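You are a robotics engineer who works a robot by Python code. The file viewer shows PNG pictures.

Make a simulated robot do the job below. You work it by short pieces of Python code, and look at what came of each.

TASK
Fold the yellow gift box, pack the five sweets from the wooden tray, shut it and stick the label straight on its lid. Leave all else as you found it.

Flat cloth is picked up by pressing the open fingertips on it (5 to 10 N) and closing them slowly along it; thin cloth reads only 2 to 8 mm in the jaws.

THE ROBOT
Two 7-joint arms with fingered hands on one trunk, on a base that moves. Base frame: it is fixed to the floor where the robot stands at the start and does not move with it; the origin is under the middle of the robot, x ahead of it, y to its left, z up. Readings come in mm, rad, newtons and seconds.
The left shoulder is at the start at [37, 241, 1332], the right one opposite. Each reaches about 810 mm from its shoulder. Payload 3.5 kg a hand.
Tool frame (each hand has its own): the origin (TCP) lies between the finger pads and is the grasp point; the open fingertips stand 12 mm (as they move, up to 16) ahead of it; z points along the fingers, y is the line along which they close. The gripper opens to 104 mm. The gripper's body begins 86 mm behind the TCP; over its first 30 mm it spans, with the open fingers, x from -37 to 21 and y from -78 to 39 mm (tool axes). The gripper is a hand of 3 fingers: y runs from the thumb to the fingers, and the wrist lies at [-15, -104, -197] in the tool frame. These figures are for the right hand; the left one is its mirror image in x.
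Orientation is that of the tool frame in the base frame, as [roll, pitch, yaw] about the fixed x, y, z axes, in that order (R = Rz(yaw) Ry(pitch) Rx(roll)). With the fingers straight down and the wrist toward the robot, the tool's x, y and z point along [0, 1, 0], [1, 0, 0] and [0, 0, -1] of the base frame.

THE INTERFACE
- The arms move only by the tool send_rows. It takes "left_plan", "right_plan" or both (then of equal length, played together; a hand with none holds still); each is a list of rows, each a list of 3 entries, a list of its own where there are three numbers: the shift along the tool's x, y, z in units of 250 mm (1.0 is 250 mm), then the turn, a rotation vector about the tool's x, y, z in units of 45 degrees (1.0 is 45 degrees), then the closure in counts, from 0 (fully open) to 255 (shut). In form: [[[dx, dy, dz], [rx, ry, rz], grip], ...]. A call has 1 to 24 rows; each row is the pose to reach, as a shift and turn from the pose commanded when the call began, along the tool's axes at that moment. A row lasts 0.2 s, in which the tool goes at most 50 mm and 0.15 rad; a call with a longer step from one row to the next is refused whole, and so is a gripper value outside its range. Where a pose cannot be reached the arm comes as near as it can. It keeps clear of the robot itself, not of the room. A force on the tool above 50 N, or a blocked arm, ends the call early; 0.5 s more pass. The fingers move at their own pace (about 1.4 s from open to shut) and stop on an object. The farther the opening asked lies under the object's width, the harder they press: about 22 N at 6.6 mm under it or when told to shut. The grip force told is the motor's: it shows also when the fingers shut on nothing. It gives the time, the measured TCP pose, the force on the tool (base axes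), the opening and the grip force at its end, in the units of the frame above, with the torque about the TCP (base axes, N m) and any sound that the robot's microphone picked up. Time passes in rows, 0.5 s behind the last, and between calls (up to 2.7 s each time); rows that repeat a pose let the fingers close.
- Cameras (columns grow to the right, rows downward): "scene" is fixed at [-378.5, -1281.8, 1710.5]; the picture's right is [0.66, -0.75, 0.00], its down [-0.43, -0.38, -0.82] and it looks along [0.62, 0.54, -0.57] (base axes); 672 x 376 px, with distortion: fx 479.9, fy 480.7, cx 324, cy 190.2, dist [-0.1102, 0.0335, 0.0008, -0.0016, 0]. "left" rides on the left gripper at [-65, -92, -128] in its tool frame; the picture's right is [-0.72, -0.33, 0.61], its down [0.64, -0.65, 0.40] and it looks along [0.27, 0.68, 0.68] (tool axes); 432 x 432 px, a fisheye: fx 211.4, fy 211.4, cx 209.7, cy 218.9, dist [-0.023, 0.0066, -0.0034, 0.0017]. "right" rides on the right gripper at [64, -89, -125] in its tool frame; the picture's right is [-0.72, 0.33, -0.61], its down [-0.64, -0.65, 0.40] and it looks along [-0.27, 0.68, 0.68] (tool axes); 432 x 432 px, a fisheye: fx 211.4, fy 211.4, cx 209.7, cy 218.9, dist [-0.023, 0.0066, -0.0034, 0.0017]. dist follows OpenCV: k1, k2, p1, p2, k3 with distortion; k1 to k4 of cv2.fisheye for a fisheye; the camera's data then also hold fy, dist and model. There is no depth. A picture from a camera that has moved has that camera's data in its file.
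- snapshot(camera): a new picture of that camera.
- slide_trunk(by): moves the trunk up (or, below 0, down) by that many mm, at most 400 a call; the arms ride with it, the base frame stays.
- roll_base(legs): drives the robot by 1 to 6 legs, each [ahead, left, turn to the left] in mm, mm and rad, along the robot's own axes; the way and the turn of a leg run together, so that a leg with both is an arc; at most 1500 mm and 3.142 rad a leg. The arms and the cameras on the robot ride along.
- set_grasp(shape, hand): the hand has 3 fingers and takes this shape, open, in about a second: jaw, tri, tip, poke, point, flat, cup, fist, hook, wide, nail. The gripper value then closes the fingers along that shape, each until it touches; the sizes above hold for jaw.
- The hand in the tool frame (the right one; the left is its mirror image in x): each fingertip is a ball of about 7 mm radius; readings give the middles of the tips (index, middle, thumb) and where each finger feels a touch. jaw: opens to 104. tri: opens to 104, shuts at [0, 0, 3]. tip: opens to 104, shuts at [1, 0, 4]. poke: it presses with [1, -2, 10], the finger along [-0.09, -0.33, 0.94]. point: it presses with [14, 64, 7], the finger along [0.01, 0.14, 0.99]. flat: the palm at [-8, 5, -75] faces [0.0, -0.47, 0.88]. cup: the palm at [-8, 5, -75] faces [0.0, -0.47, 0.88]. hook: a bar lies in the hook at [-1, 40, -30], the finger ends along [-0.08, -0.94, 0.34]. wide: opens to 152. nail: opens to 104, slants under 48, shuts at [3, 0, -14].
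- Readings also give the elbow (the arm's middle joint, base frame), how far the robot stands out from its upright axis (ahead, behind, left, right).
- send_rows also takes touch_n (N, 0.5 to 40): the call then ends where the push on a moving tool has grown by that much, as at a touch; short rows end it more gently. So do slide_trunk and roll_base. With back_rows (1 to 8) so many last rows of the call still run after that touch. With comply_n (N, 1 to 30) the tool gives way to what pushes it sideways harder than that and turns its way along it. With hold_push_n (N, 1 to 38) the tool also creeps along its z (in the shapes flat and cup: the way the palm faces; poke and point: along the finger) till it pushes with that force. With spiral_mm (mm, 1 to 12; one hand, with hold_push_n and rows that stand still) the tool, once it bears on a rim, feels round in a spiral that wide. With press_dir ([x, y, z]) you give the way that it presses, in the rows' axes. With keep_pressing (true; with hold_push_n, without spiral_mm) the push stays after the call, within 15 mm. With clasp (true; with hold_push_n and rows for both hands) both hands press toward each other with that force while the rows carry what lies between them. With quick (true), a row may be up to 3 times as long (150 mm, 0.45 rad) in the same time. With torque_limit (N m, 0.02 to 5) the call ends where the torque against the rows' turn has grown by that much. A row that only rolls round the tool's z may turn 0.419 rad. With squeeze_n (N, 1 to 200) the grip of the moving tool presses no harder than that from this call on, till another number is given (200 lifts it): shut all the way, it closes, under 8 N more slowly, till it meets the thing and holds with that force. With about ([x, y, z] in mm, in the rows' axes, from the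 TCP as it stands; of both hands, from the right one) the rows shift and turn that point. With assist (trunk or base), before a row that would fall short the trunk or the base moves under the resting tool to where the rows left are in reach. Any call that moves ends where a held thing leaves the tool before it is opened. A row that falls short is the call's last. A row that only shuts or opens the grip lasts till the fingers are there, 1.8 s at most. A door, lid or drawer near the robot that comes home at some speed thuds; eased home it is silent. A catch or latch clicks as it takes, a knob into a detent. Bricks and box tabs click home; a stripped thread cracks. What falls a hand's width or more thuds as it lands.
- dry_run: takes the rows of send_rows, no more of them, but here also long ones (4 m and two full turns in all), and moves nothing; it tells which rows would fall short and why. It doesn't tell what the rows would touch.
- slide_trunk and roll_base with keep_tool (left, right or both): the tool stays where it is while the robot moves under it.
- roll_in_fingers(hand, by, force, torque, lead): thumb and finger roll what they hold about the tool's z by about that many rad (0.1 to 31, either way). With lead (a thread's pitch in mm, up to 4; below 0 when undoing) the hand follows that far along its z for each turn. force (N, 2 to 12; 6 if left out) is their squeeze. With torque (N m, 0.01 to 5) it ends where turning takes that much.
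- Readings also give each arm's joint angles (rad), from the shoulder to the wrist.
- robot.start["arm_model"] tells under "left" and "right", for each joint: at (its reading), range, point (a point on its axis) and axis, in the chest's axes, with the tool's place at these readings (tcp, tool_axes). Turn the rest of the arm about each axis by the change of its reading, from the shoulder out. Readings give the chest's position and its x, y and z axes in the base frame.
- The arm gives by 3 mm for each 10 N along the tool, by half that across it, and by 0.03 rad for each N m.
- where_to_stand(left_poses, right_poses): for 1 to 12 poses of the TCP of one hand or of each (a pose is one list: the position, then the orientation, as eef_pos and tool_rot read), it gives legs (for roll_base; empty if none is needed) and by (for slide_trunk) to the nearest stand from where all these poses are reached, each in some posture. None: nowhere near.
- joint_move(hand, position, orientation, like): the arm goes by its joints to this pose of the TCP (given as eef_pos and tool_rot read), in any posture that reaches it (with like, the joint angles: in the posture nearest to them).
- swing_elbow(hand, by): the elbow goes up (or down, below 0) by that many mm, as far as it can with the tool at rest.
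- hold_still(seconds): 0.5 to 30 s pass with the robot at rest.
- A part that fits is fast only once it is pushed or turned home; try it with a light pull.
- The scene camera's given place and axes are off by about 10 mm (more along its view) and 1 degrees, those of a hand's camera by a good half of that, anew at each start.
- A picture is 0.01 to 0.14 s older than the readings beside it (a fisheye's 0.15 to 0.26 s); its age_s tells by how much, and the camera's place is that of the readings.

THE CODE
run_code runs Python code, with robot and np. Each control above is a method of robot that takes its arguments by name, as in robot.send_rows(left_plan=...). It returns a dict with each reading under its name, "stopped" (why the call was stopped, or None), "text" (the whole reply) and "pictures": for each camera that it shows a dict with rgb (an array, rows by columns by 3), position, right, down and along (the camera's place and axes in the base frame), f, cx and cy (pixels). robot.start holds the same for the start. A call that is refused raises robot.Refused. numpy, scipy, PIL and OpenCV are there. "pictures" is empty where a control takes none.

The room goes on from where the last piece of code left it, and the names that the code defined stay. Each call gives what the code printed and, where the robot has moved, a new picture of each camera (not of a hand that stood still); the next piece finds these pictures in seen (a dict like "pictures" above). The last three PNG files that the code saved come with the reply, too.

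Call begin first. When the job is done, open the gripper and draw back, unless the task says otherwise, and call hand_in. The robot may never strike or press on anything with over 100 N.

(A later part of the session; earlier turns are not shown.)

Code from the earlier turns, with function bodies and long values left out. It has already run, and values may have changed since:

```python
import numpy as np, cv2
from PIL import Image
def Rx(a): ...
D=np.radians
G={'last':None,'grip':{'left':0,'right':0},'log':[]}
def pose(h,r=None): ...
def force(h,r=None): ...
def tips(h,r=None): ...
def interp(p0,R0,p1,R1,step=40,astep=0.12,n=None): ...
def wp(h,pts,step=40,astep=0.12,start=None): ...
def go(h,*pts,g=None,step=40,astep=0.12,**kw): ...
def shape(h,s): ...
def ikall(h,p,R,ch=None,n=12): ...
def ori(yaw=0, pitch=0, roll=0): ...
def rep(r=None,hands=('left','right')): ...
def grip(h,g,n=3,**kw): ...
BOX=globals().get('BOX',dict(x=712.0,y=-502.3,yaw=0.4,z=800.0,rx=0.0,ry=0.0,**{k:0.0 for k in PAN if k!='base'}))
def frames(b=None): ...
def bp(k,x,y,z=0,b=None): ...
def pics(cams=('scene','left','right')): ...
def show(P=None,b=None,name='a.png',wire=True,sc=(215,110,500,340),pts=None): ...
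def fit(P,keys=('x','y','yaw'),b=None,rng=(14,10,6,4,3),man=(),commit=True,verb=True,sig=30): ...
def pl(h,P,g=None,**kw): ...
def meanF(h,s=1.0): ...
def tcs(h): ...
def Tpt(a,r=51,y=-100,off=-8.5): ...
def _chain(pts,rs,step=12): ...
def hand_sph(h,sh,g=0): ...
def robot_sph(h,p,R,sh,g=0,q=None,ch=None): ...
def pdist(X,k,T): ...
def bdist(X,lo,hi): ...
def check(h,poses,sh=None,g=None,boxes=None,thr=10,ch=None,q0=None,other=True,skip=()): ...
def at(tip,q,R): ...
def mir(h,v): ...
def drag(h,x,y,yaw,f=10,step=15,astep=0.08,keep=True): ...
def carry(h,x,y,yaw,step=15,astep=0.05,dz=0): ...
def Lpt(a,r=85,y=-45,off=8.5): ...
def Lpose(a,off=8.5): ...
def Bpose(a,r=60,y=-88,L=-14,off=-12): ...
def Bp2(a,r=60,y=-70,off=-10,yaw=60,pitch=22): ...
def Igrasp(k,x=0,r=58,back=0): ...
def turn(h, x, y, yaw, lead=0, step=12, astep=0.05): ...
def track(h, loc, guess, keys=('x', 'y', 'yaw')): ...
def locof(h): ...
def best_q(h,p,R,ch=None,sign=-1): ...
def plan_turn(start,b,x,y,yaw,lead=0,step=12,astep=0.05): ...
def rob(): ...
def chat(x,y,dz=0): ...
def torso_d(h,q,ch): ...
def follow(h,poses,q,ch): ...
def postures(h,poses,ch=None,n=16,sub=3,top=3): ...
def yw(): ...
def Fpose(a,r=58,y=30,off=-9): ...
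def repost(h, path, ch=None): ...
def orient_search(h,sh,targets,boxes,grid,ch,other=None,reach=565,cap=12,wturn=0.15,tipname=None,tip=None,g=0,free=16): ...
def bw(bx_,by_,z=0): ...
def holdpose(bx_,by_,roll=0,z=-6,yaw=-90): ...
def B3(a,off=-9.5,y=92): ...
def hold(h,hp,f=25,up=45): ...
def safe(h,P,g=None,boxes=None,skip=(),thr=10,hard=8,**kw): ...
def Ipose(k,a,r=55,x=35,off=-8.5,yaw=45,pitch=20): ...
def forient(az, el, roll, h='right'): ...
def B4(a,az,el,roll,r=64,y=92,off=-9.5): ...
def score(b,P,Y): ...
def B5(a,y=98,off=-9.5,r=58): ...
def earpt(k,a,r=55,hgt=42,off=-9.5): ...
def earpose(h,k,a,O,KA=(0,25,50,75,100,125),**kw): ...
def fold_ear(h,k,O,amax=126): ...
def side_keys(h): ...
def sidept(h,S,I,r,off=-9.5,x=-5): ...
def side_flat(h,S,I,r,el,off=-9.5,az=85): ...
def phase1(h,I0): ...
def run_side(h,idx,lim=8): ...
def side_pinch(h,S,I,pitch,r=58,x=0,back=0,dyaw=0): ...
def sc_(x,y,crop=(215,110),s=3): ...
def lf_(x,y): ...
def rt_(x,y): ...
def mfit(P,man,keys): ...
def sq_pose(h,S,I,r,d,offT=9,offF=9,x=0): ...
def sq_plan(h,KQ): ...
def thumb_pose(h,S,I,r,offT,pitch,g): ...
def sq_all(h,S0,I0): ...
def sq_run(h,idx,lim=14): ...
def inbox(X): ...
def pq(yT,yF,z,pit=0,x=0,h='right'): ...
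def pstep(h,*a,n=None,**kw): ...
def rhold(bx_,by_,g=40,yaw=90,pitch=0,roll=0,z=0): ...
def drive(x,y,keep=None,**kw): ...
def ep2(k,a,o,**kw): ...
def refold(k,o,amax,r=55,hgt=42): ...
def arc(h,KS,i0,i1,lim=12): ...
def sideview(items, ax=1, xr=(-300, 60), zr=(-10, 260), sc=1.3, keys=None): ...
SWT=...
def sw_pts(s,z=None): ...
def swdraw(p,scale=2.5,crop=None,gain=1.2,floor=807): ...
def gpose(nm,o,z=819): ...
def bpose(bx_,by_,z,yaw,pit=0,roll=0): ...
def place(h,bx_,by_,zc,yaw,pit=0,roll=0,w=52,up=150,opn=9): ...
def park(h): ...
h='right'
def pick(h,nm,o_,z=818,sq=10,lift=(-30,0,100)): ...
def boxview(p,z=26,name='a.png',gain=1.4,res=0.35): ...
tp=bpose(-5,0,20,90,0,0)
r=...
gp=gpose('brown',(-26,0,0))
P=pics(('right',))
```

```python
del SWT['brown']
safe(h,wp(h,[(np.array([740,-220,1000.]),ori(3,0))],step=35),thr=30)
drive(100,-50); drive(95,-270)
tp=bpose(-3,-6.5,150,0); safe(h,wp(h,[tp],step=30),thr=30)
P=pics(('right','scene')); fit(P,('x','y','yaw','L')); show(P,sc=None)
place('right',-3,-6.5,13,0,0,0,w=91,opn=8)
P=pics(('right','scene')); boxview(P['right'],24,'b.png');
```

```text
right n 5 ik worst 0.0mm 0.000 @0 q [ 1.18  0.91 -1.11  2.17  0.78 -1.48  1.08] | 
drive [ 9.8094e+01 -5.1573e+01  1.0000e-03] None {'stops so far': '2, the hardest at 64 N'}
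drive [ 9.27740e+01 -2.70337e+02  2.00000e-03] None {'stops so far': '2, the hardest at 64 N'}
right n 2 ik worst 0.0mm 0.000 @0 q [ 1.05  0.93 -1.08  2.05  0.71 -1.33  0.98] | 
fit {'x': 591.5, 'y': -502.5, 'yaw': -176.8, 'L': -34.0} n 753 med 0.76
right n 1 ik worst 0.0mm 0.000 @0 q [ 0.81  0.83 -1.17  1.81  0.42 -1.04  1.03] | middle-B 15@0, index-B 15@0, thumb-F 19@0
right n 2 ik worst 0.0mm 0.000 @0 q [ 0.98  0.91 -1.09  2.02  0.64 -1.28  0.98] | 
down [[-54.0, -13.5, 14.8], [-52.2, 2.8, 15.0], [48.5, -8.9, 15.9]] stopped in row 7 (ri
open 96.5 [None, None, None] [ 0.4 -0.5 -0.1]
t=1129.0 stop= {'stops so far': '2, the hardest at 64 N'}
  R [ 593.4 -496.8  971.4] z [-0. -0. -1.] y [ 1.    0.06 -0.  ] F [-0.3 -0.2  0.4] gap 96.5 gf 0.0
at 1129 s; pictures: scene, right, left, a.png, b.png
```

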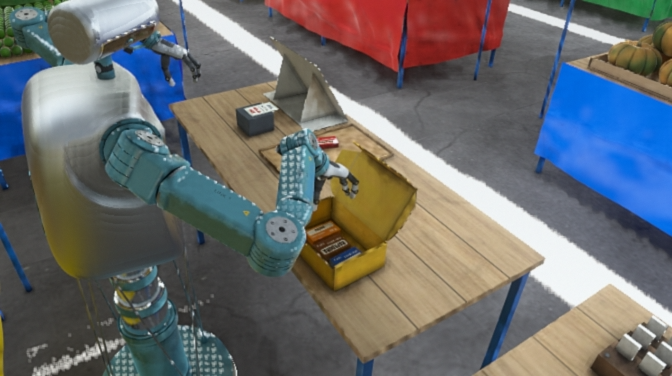

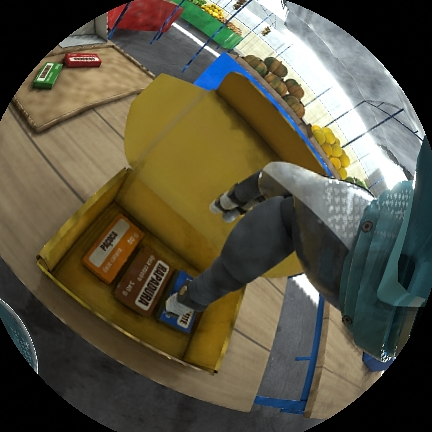

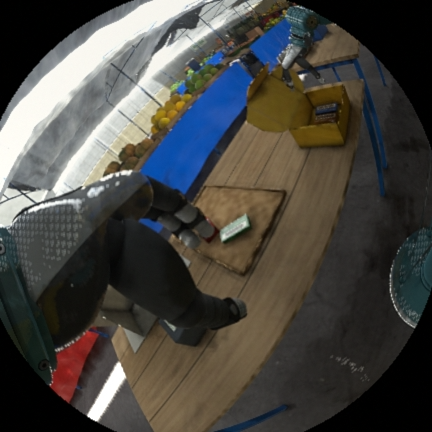

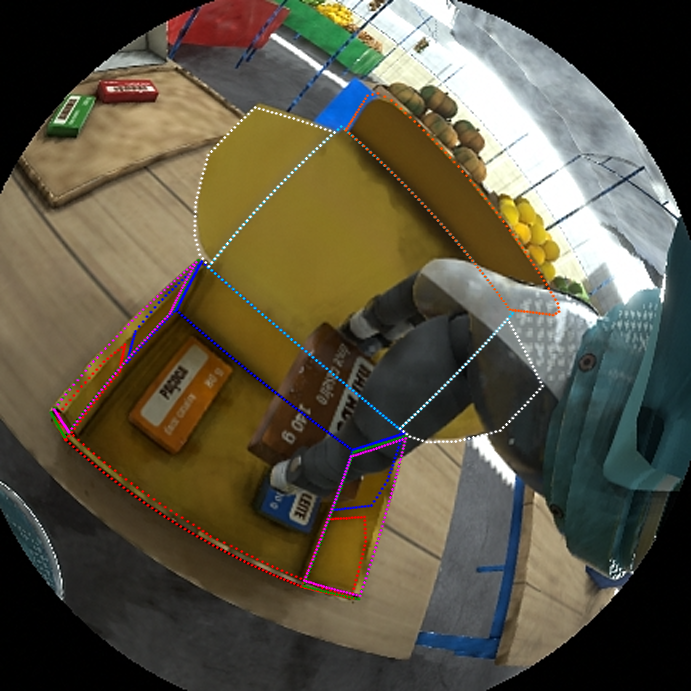

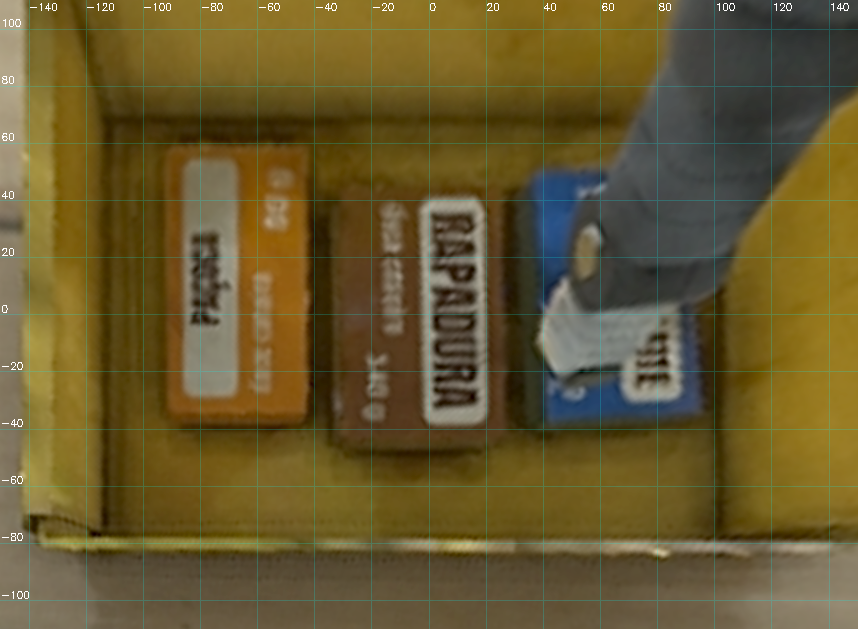

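```python
safe('right',wp('right',[(np.array([520,-520,1040.]),ori(30,0)),(np.array([480,-580,1080.]),ori(60,0))],step=35),thr=30)
drive(130,-20); drive(275,30)
h='left'; gp=gpose('green',(-44,0,0))
safe(h,wp(h,[(np.array([680,150,1040.]),ori(-44,0)),(gp[0]+[-10,20,130],gp[1]),(gp[0]+[0,0,55],gp[1])],step=35),g=90,thr=30)
rep(); P=pics(('left',)); Image.fromarray(swdraw(P['left'],4,(120,160,340,380))).save('a.png'); print(np.round(tips(h),1))
```

```text
right n 9 ik worst 0.0mm 0.000 @4 q [ 1.12  1.48 -0.84  2.11  1.91 -1.17 -0.47] | 
drive [ 1.3097e+02 -1.9560e+01 -9.0000e-03] None {'stops so far': '2, the hardest at 64 N'}
drive [2.7656e+02 3.1296e+01 2.0000e-03] None {'stops so far': '2, the hardest at 64 N'}
left n 18 ik worst 4.2mm 0.023 @3 q [ 1.05  0.24 -1.32  1.63  0.63 -1.11  0.57] | 
t=1140.0 stop= {'stops so far': '2, the hardest at 64 N'}
  L [748.2 -29.2 878.3] z [-0.  0. -1.] y [ 0.72 -0.69 -0.  ] F [ 0.   0.  -0.2] gap 66.4 gf 0.1
  R [ 664.4 -275.2 1079.4] z [ 0. -0. -1.] y [ 0.49  0.87 -0.  ] F [ 0.9 -0.7 -1.3] gap 96.5 gf 0.1
[[ 7.721e+02 -6.160e+01  8.743e+02]
 [ 7.842e+02 -4.870e+01  8.747e+02]
 [ 7.181e+02 -6.000e-01  8.752e+02]]
at 1140 s; pictures: scene, right, left, a.png
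```

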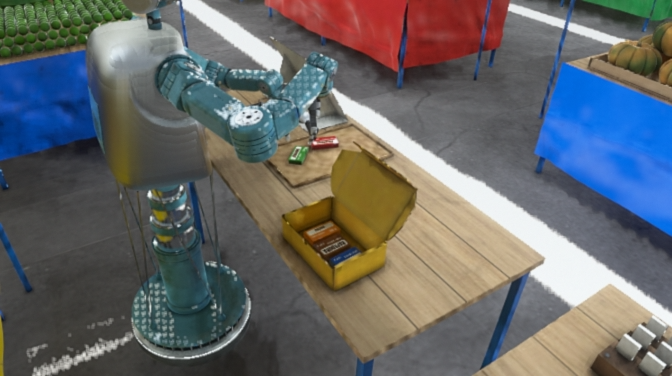

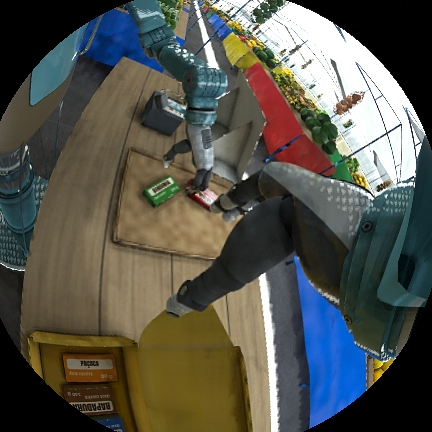

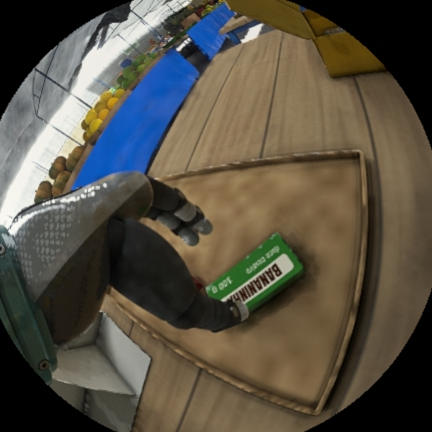

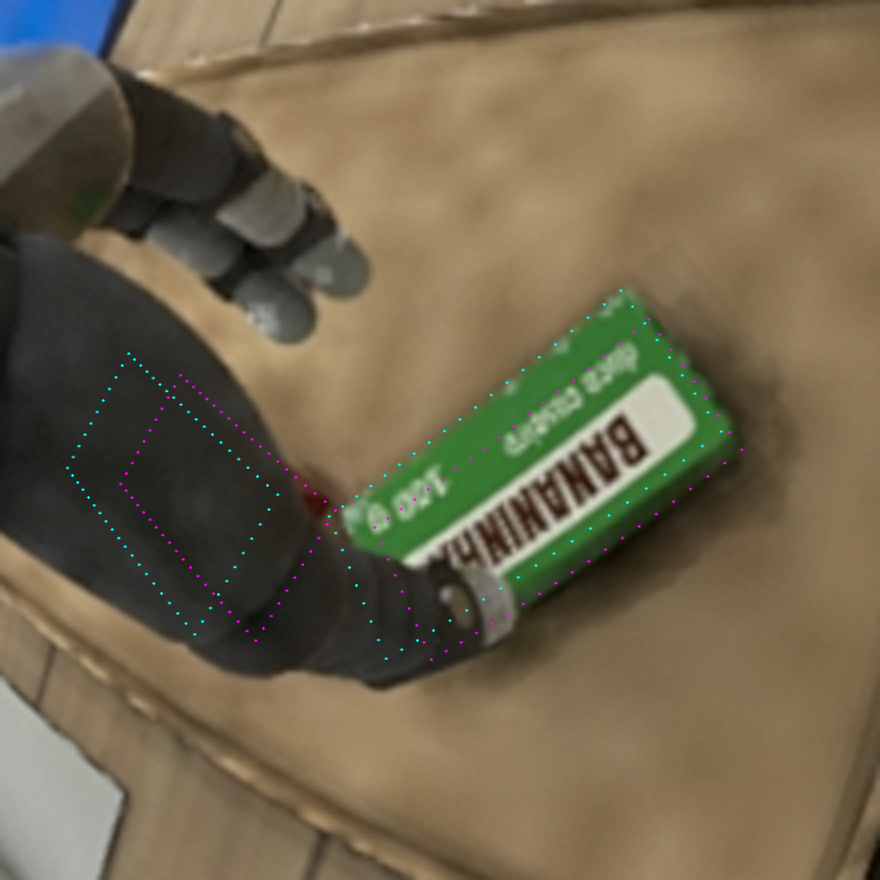

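```python
SWT['green'].update(c=(746,-29.5))
pick('left','green',(-44,0,0),z=816,lift=(-20,30,110))
del SWT['green']
safe('left',wp('left',[(np.array([660,200,1030.]),ori(-70,0)),(np.array([620,330,1060.]),ori(-87,0))],step=35),thr=30)
h='right'; gp=gpose('red',(72.4,0,-8))
safe(h,wp(h,[(gp[0]+[-50,-30,150],gp[1]),(gp[0]+[0,0,55],gp[1])],step=35),g=75,thr=30)
rep(); P=pics(('right',)); Image.fromarray(swdraw(P['right'],4,(90,160,310,380))).save('a.png'); print(np.round(tips(h),1))
```

```text
left n 1 ik worst 0.0mm 0.000 @0 q [ 0.85  0.18 -1.21  1.49  0.5  -1.04  0.43] | index-tray 2@0, middle-tray 2@0, thumb-tray 3@0, index-table 9@0, middle-table 9@0, thumb-table 10@0
down [[769.4, -59.3, 816.7], [781.6, -46.5, 817.1], [715.9, 2.2, 817.4]] [None, None, None] 
grip 42.1 9.8 [[761.0, -49.9, 816.5], [772.7, -37.4, 817.6], [723.1, -4.6, 817.6]] [array([-3.3,  4.3, -0.1]), array([-3.6,  2.9, -0.7]), array([ 4.4, -4.3,  0.1])]
t=1148.4 stop= {'left_touch': [[-6.5, 21.1, 4.0], [10.7, 22.8, 4.0], [-0.2, -25.4, 3.0]], 'stops so far': '2, the hardest at 64 N'}
  L [726.8   3.1 946. ] z [ 0.  0. -1.] y [ 0.71 -0.7   0.  ] F [-0.1  0.5 -0.8] gap 41.7 gf 9.9
[ 0.08  0.02 -0.97]
left n 11 ik worst 0.0mm 0.000 @2 q [ 0.91  1.44 -0.67  2.1   2.08 -1.34 -0.93] | 
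right n 13 ik worst 0.0mm 0.000 @12 q [ 1.15  0.26 -1.15  1.08  1.28 -0.94 -0.68] | 
t=1155.1 stop= {'left_touch': [[-5.9, 22.1, 3.7], [10.0, 22.3, 3.8], [-0.1, -26.2, 3.7]], 'stops so far': '2, the hardest at 64 N'}
  L [ 616.6  329.8 1058.8] z [ 0.   -0.01 -1.  ] y [ 0.05 -1.    0.01] F [ 0.1  0.9 -0.4] gap 41.3 gf 9.3
  R [ 8.683e+02 -3.000e-01  8.763e+02] z [ 0.13 -0.04 -0.99] y [ 0.3   0.95 -0.  ] F [-0.5 -0.5 -0.2] gap 72.9 gf 0.0
[[876.3  44.4 872.1]
 [892.9  38.1 874.3]
 [855.5 -43.5 873.1]]
at 1155 s; pictures: scene, right, left, a.png
```

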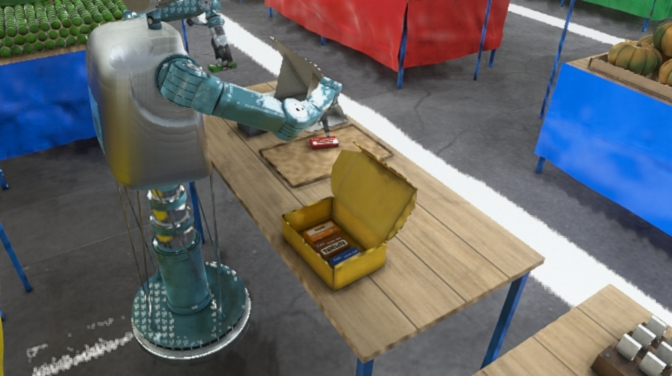

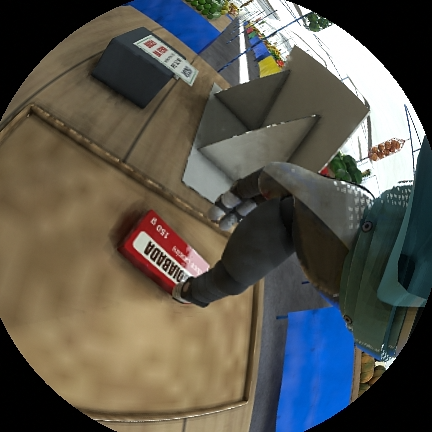

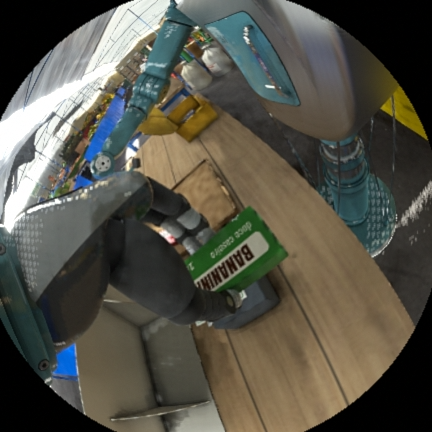

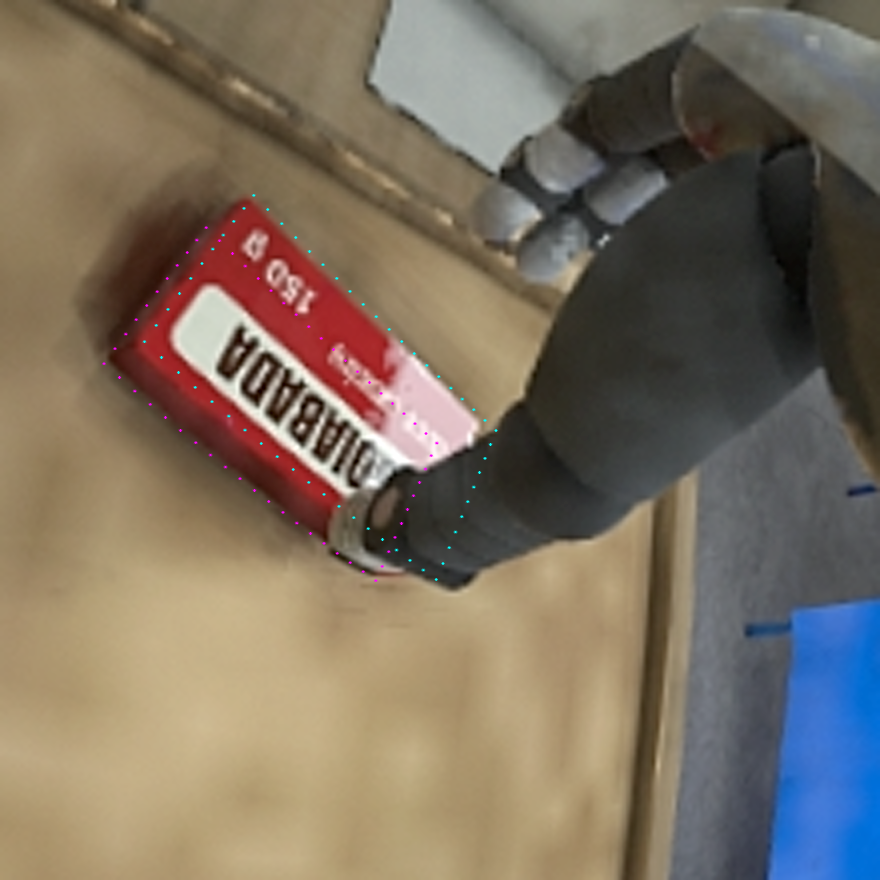

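```python
LV=[pics(('right',))['right']]
SWT['red'].update(c=(867,0))
pick('right','red',(72.4,0,-8),z=818,sq=11,lift=(-40,-10,110))
del SWT['red']
safe('right',wp('right',[(np.array([720,-100,1010.]),ori(93,0,-8))],step=35),thr=30)
drive(130,0); drive(130,-300)
tp=bpose(-6,33,150,90,0,-8); safe('right',wp('right',[tp],step=30),thr=30)
P=pics(); fit({k:P[k] for k in ('right','scene')},('x','y','yaw','L')); show(P,sc=None); rep()
```

```text
right n 1 ik worst 0.2mm 0.000 @0 q [ 1.07  0.19 -1.12  0.91  1.27 -0.86 -0.83] | index-tray 3@0, thumb-tray 5@0, middle-tray 6@0, index-table 10@0, thumb-table 12@0
down [[873.8, 45.3, 818.9], [890.4, 39.0, 821.1], [853.1, -42.6, 819.7]] [None, None, None] 
grip 50.9 10.6 [[870.5, 33.5, 818.0], [887.4, 29.3, 820.1], [856.2, -31.4, 819.1]] [array([-1.3, -5.4,  0.3]), array([-2.8, -5.9,  0.3]), array([1.2, 5.5, 0.2])]
t=1164.1 stop= {'left_touch': [[-6.8, 21.8, 5.2], [10.5, 21.7, 4.0], [0.0, -26.1, 3.1]], 'right_touch': [[5.7, 28.6, 3.9], [-11.3, 28.0, 3.9], [0.0, -27.8, 3.1]], 'stops so far': '2, the hardest at 64 N'}
  R [824.3  -8.8 947.2] z [ 0.13 -0.04 -0.99] y [ 0.3   0.95 -0.  ] F [ 0.2 -0.6 -1.8] gap 50.8 gf 11.0
[ 0.04 -0.12 -1.68]
right n 5 ik worst 0.0mm 0.000 @0 q [ 1.16  0.82 -0.99  1.92  1.59 -1.26 -0.71] | 
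drive [129.875   1.154   0.   ] None {'stops so far': '2, the hardest at 64 N'}
drive [ 1.29059e+02 -3.01159e+02 -2.00000e-03] None {'stops so far': '2, the hardest at 64 N'}
right n 4 ik worst 0.0mm 0.000 @3 q [ 1.03  0.97 -0.95  1.71  1.73 -1.24 -1.12] | 
fit {'x': 589.2, 'y': -504.3, 'yaw': -175.5, 'L': -36.4} n 904 med 0.93
t=1172.7 stop= {'left_touch': [[-6.4, 21.8, 3.7], [11.3, 21.8, 3.7], [-0.3, -26.0, 3.0]], 'right_touch': [[5.8, 27.4, 3.9], [-11.4, 27.8, 3.6], [0.8, -28.3, 3.4]], 'stops so far': '2, the hardest at 64 N'}
  L [ 472.8   -1.9 1057.7] z [ 0.   -0.01 -1.  ] y [ 0.05 -1.    0.01] F [-0.6  0.8 -1.4] gap 42.0 gf 9.6
  R [ 597.3 -535.3  955.6] z [ 0.14  0.01 -0.99] y [-0.05  1.    0.  ] F [-1.  -0.  -0.5] gap 50.8 gf 10.9
at 1173 s; pictures: scene, right, left, a.png
```

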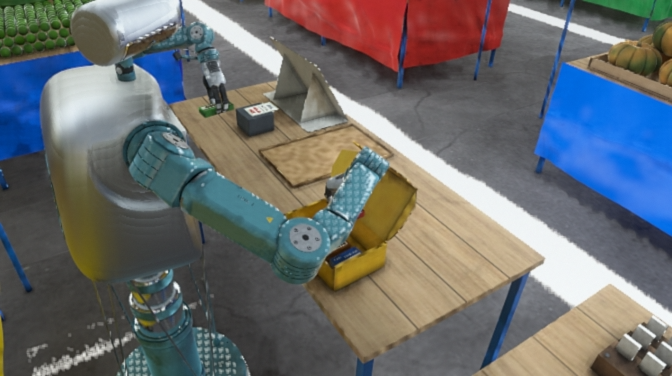

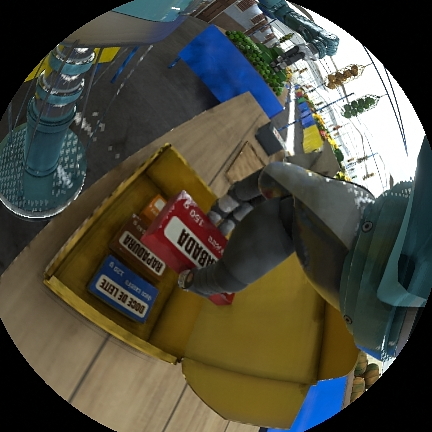

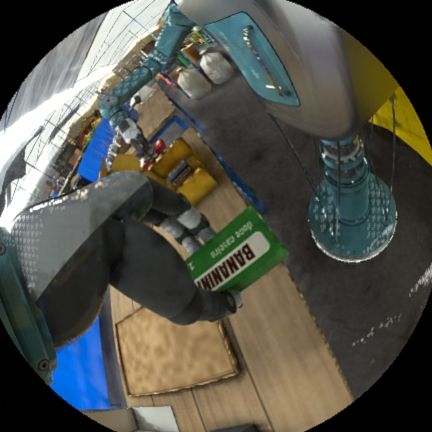

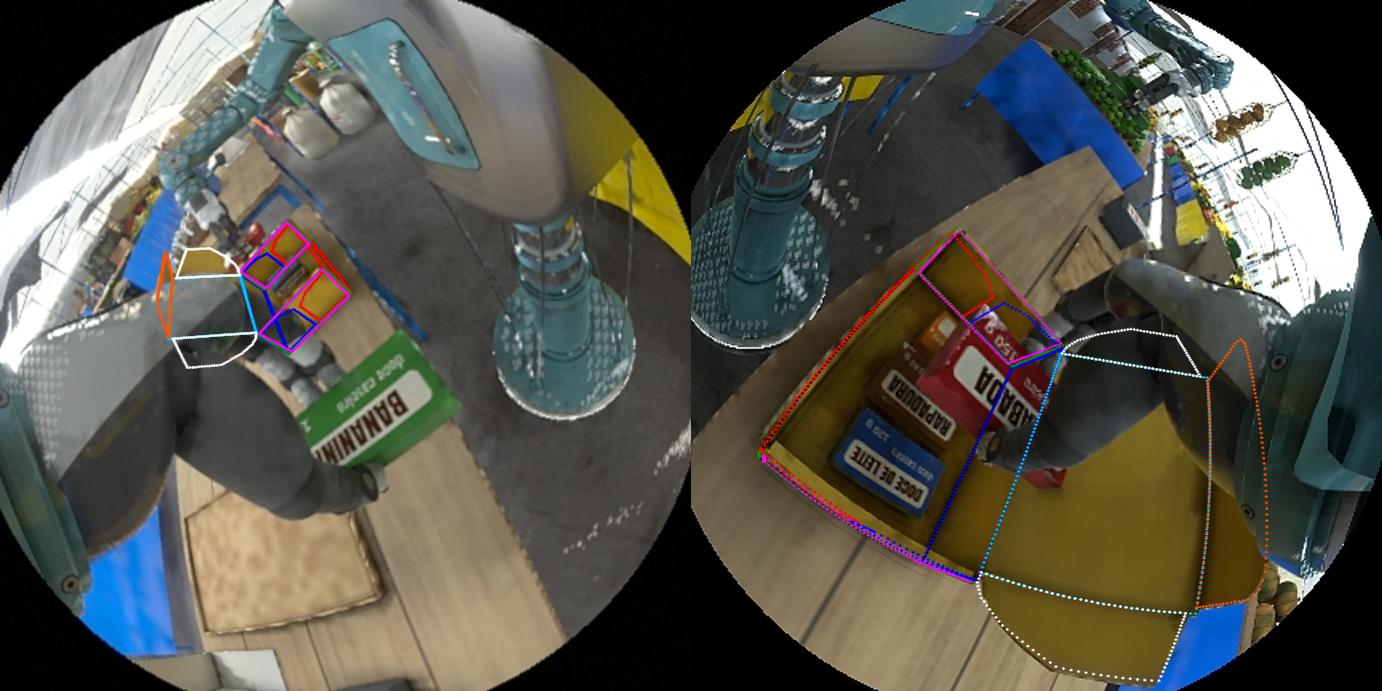

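```python
BOX.update(x=591,y=-503.5,yaw=-176.8,L=-34)
place('right',-6,32,37,90,0,-8,w=54,opn=9)
safe('right',wp('right',[(np.array([560,-620,1030.]),ori(80,0)),(np.array([500,-720,1070.]),ori(55,0))],step=35),thr=30)
drive(160,-420)
tp=bpose(-6,-37,150,-90); safe('left',wp('left',[(tp[0]+[-30,100,50],tp[1]),tp],step=30),thr=30)
P=pics(); show(P,sc=None); boxview(P['right'],48,'b.png');
```

```text
right n 1 ik worst 0.0mm 0.000 @0 q [ 0.84  0.88 -0.98  1.53  1.66 -1.09 -1.32] | 
right n 1 ik worst 0.0mm 0.000 @0 q [ 1.    0.97 -0.92  1.71  1.72 -1.25 -1.12] | 
down [[0.6, -0.9, 35.5], [-15.7, -1.5, 37.9], [-5.8, 65.3, 36.9]] stopped in row 8 (ri
open 62.9 [None, None, None] [-0.7 -0.3  0. ]
t=1184.3 stop= {'left_touch': [[-5.9, 22.4, 3.5], [11.2, 21.8, 3.5], [-0.1, -26.4, 3.3]], 'stops so far': '2, the hardest at 64 N'}
  R [ 597.6 -536.3  991.9] z [ 0.14  0.   -0.99] y [-0.06  1.   -0.01] F [-0.8 -0.5  0.4] gap 62.9 gf 0.1
right n 7 ik worst 0.0mm 0.000 @4 q [ 0.91  1.77 -0.81  1.91  2.19 -1.09 -0.89] | 
drive [ 1.60165e+02 -4.22546e+02  2.00000e-03] None {'stops so far': '2, the hardest at 64 N'}
left n 13 ik worst 0.0mm 0.000 @7 q [ 1.15  0.29 -1.16  1.66  1.28 -1.22 -0.33] |
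at 1191 s; pictures: scene, right, left, a.png, b.png
```

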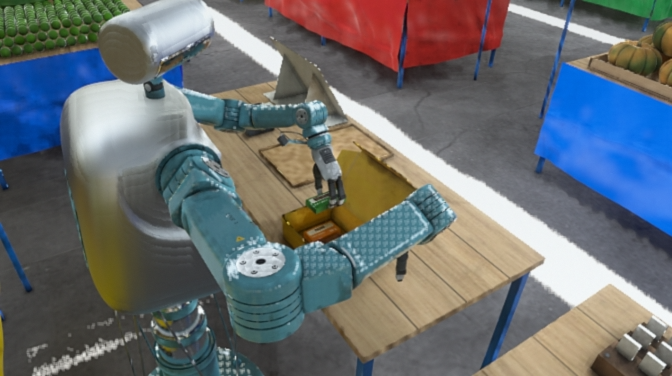

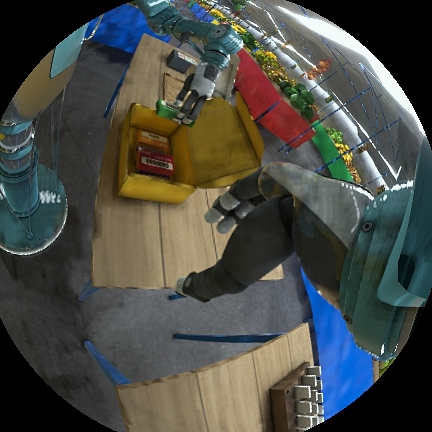

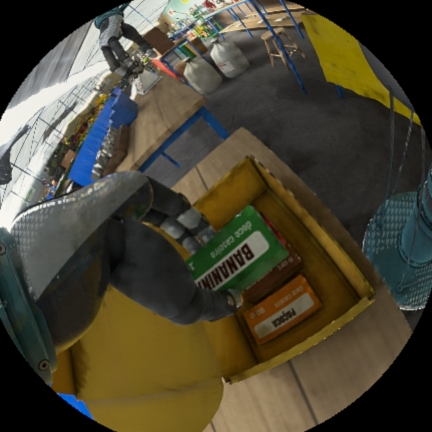

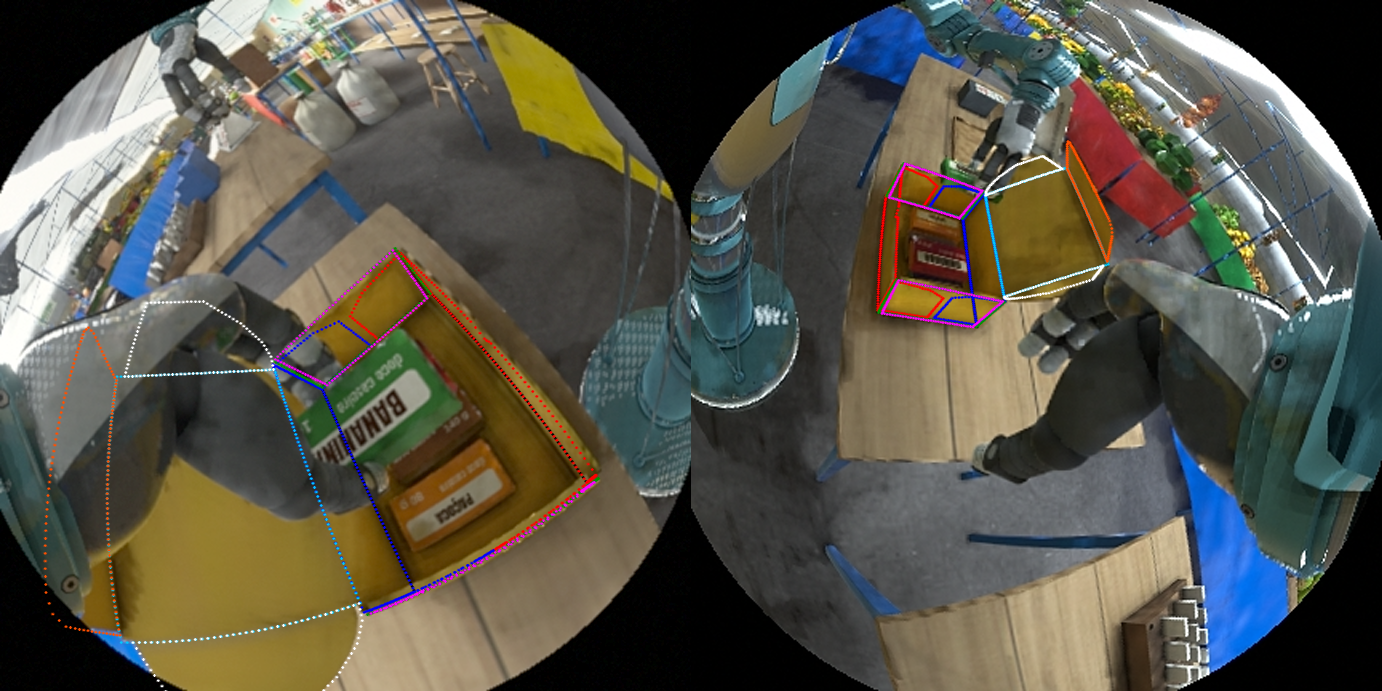

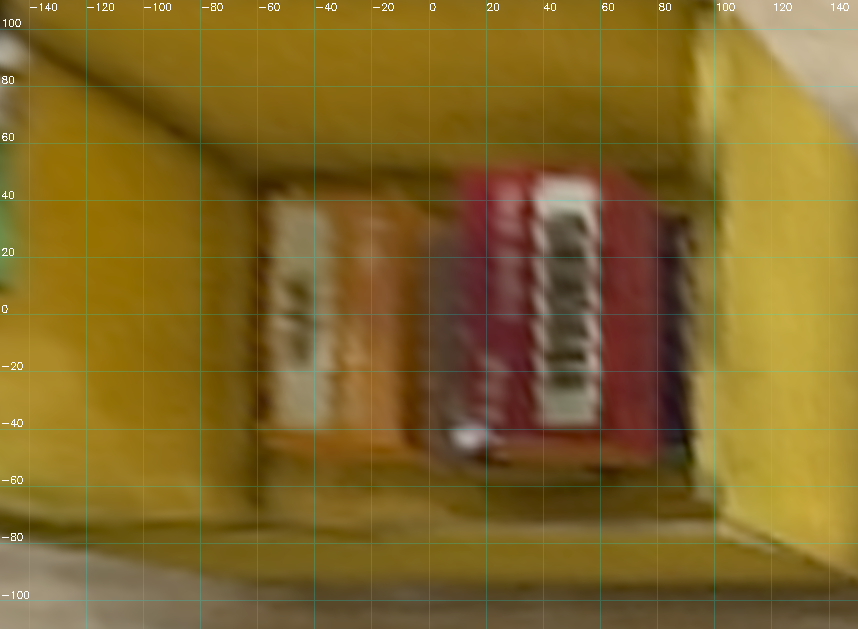

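```python
place('left',-6,-41,36,-90,0,0,w=45,opn=7)
P=pics(); fit(P,('x','y','yaw','L','Dm','Dp','T')); show(P); boxview(P['left'],46,'b.png');
```

```text
left n 1 ik worst 0.0mm 0.000 @0 q [ 0.92  0.26 -1.15  1.49  1.15 -1.08 -0.54] | 
left n 1 ik worst 0.1mm 0.000 @0 q [ 1.08  0.28 -1.07  1.67  1.23 -1.28 -0.36] | 
down [[-0.3, -13.8, 35.8], [-16.0, -13.5, 35.7], [-7.5, -72.7, 37.2]] stopped in row 7 (le
open 52.0 [None, array([  1.2, -14.9,   4.4]), None] [-0.4  1.5 -0.1]
t=1202.4 stop= {'stops so far': '2, the hardest at 64 N'}
  L [ 595.5 -462.   997.6] z [ 0.  0. -1.] y [ 0.06 -1.   -0.  ] F [-0.2  0.3 -1. ] gap 52.3 gf 0.0
fit {'x': 591.5, 'y': -502.4, 'yaw': -177.4, 'L': -34.6, 'Dm': -11.6, 'Dp': 42.2, 'T': 79.6} n 1280 med 0.96
at 1202 s; pictures: scene, left, a.png, as.png, b.png
```

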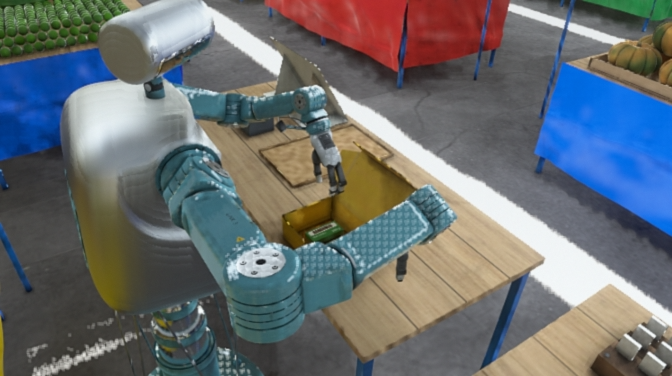

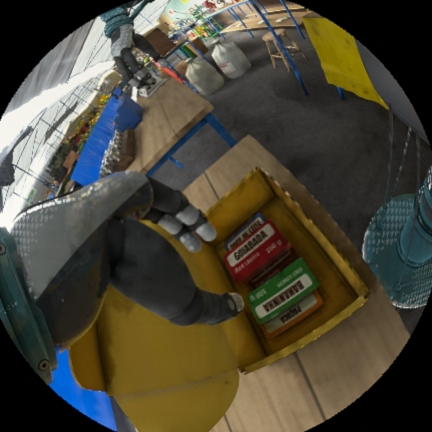

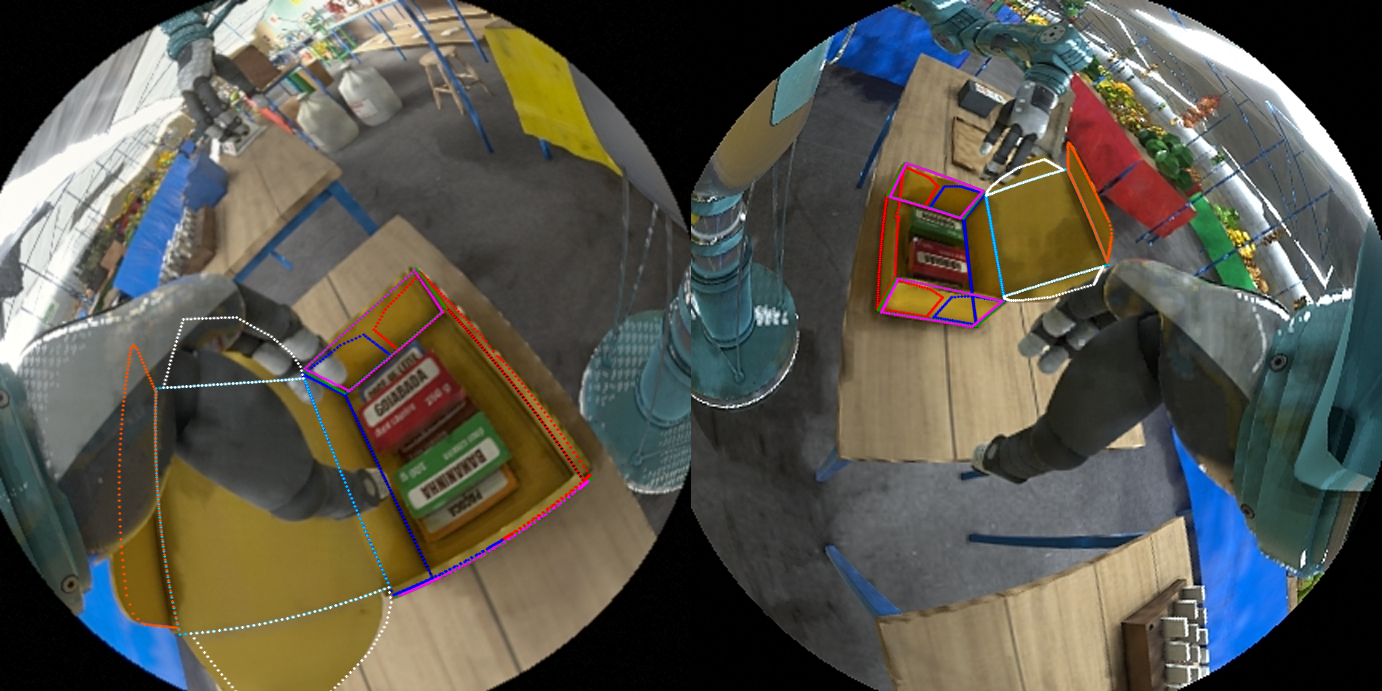

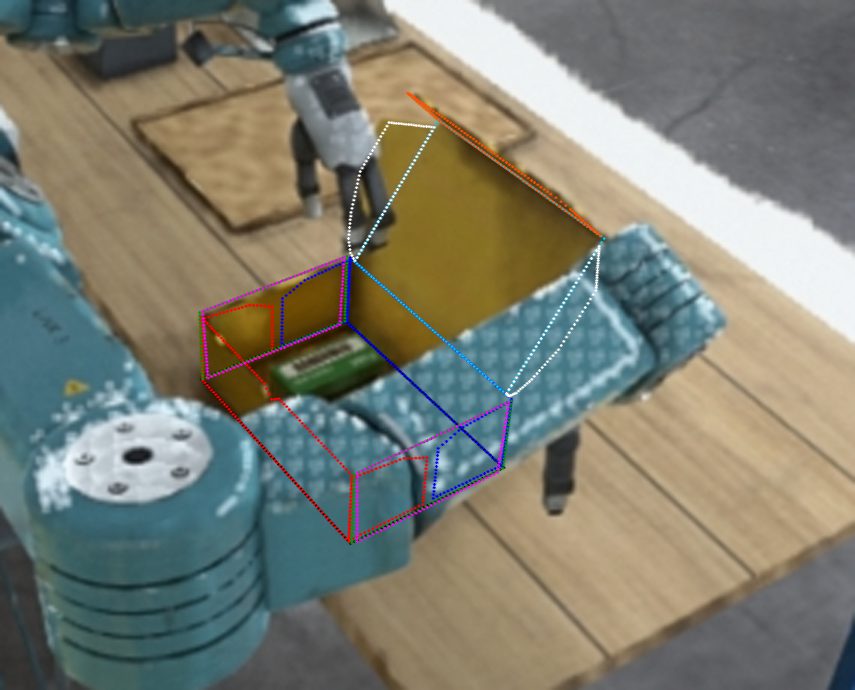

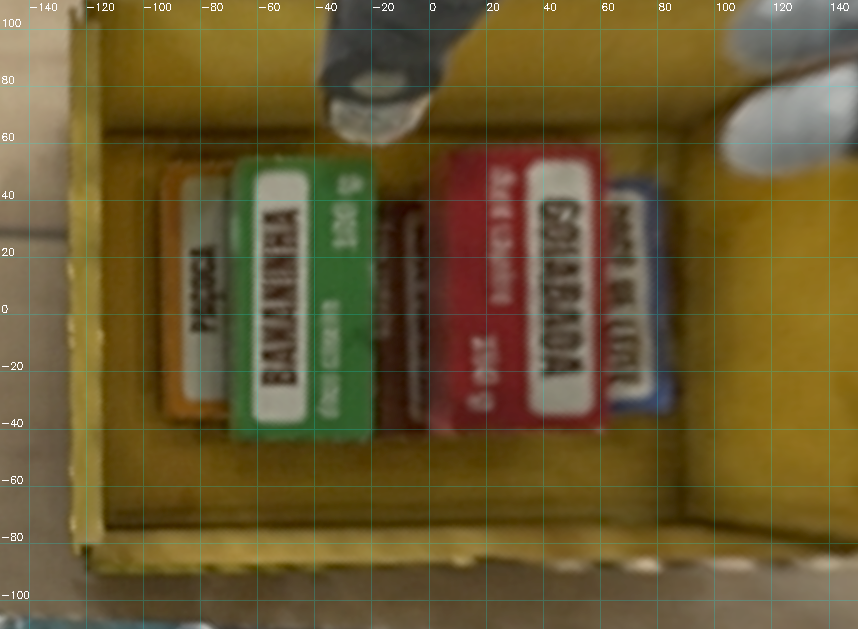

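```python
def dpt(k,a,r=52,u=100,off=-9.5,b=None):
    s=1 if k=='Dp' else -1
    return bp(k,-162-u,s*(115+r),off,dict(b or BOX,**{k:a}))
def Tgrasp(y,r=50,back=0,b=None,dp=0):
    R,t=frames(b)['T']; z=R[:,0]; yv=-R[:,2]; Rt=np.array([np.cross(yv,z),yv,z]).T@Rx(D(dp))
    return bp('T',-321-r,y,0,b)-Rt[:,2]*back,Rt
tg=Tgrasp(20); print(tg[0],np.round(tg[1],2))
ch=chat(190,-400)
for m,q_ in ikall('right',*tg,ch)[:3]: print(round(m,2),np.round(q_,2),round(torso_d('right',q_,ch)))
q_=ikall('right',*tg,ch)[0][1]
oth=np.vstack(list(robot_sph('right',*tg,'jaw',250,q_,ch).values()))
A=[-10,20,50,80,110,130,145]
gr=[(y,p_,r_) for y in range(-60,31,15) for p_ in range(-30,46,15) for r_ in range(-90,-19,10)]
tgs=[dpt('Dm',-10,off=-24)]+[dpt('Dm',a) for a in A]
PD=orient_search('left','point',tgs,[dict(BOX,Dm=a) for a in [-10]+A],gr,ch,other=oth,wturn=0.3)
postures('left',PD,ch,sub=1)
```

```text
[ 733.96402744 -515.85886833 1046.33884631] [[-0.05  0.72  0.7 ]
 [ 1.    0.03  0.03]
 [ 0.    0.7  -0.72]]
0.3 [ 1.86  0.56 -2.23  2.21 -0.07 -1.53  2.11] 120
0.3 [ 0.73  0.59 -0.97  2.21 -0.36 -1.3   1.12] 110
0.3 [ 0.24 -0.07 -0.32  2.21 -0.35 -0.97  0.22] -2
point [((-30, -15, -90), 10), ((-30, -15, -90), 2), ((-30, -15, -90), 12), ((-30, -15, -90), 20), ((-30, -15, -90), 22), ((-30, -15, -90), 18), ((-30, -15, -90), 13), ((-30, -15, -90), 8)]
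  left mar 0.75 torso 150 [ 0.74  0.44 -0.59  0.99  2.13 -1.26  0.11] -> [ 0.57  0.41 -0.57  1.49  1.89 -1.02  0.45]
  left mar 0.71 torso 143 [ 0.72  0.41 -0.52  0.99  2.05 -1.29  0.13] -> [ 0.55  0.38 -0.52  1.49  1.84 -1.06  0.46]
  left mar 0.29 torso 223 [ 1.28  0.6  -1.89  0.99  0.21  1.04  2.71] -> [ 1.4   0.66 -1.96  1.49  0.36  0.63  2.59]
at 1202 s; pictures: none, as the robot has not moved
```

```python
safe('left',wp('left',[(np.array([570,-330,1020.]),ori(-80,0)),(np.array([620,-200,1020.]),ori(-50,0,-40))],step=35),thr=30)
shape('left','point')
drive(180,-400)
pre=Tgrasp(20,back=60)
safe('right',wp('right',[(np.array([600,-680,1110.]),ori(25,30)),(pre[0]+[-30,-20,10],pre[1]),pre],step=30),g=165,thr=30)
P=pics(); fit(P,('x','y','yaw','L','Dm','Dp','T')); show(P,pts=tips('right')); rep()
```

```text
left n 12 ik worst 0.0mm 0.000 @0 q [ 1.    0.89 -0.75  1.47  1.98 -1.42 -0.25] | 
drive [ 181.81  -397.641    0.   ] None {'stops so far': '2, the hardest at 64 N'}
right n 15 ik worst 26.3mm 0.096 @9 q [ 1.41  0.75 -1.61  2.38 -0.14 -1.59  1.58] | 
Traceback (most recent call last):
  File "code171", line 5, in <module>
    safe('right',wp('right',[(np.array([600,-680,1110.]),ori(25,30)),(pre[0]+[-30,-20,10],pre[1]),pre],step=30),g=165,thr=30)
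    ~~~~^^^^^^^^^^^^^^^^^^^^^^^^^^^^^^^^^^^^^^^^^^^^^^^^^^^^^^^^^^^^^^^^^^^^^^^^^^^^^^^^^^^^^^^^^^^^^^^^^^^^^^^^^^^^^^^^^^^^^
  File "code71", line 13, in safe
    if 'every row is in reach' not in t: raise Halt(t)
                                         ^^^^^^^^^^^^^
Halt: right hand would fall short: row 8, 9, 10, 11, 12, 13, 14, 15 (row 8: joint 4 at its end (1 is at the shoulder); short by 21.0 mm and 0.07 rad; another posture of the arm reaches the last pose; with assist the robot looks for a place from which the rows are in reach)
right fingertips at the last pose, as now bent (base frame): [[522.0, -713.0, 1114.0], [518.0, -730.0, 1115.0], [467.0, -704.0, 1061.0]]
at 1208 s; pictures: scene, right, left
```

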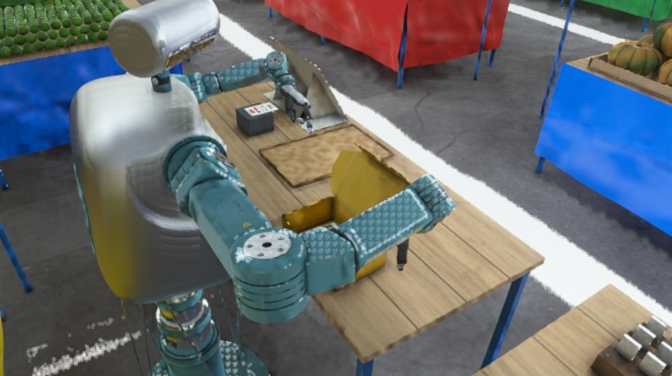

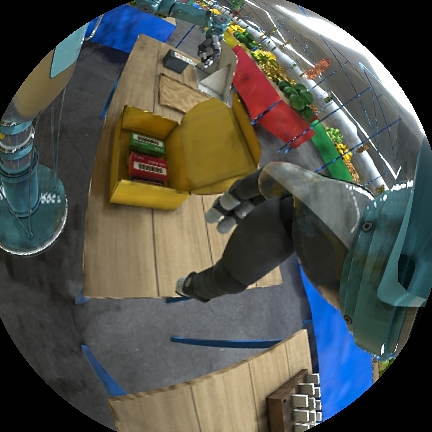

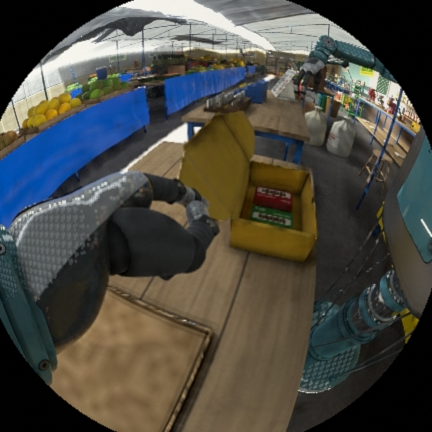

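```python
drive(70,-420)
safe('right',wp('right',[(np.array([600,-680,1100.]),ori(25,30)),(pre[0]+[-20,-20,10],pre[1]),pre],step=30),g=165,thr=30)
P=pics(); fit(P,('x','y','yaw','L','Dm','Dp','T')); show(P,pts=tips('right')); rep()
```

```text
drive [ 6.52960e+01 -4.22489e+02 -1.00000e-03] None {'stops so far': '2, the hardest at 64 N'}
right n 15 ik worst 0.1mm 0.000 @8 q [ 0.94  0.43 -0.91  1.91 -0.21 -1.2   1.03] | 
fit {'x': 592.9, 'y': -504.4, 'yaw': -175.4, 'L': -33.8, 'Dm': -10.3, 'Dp': 44.0, 'T': 78.8} n 918 med 0.66
t=1213.7 stop= {'stops so far': '2, the hardest at 64 N'}
  L [ 529.3 -200.1 1015.9] z [-0.5  -0.41 -0.76] y [ 0.64 -0.77 -0.  ] F [-0.5 -0.7  0.6] gap 0.0 gf 0.1
  R [ 692.1 -518.2 1089.1] z [ 0.7   0.03 -0.72] y [0.72 0.04 0.7 ] F [-0.3 -0.4  0.1] gap 36.5 gf 0.1
at 1214 s; pictures: scene, right, left, a.png, as.png
```

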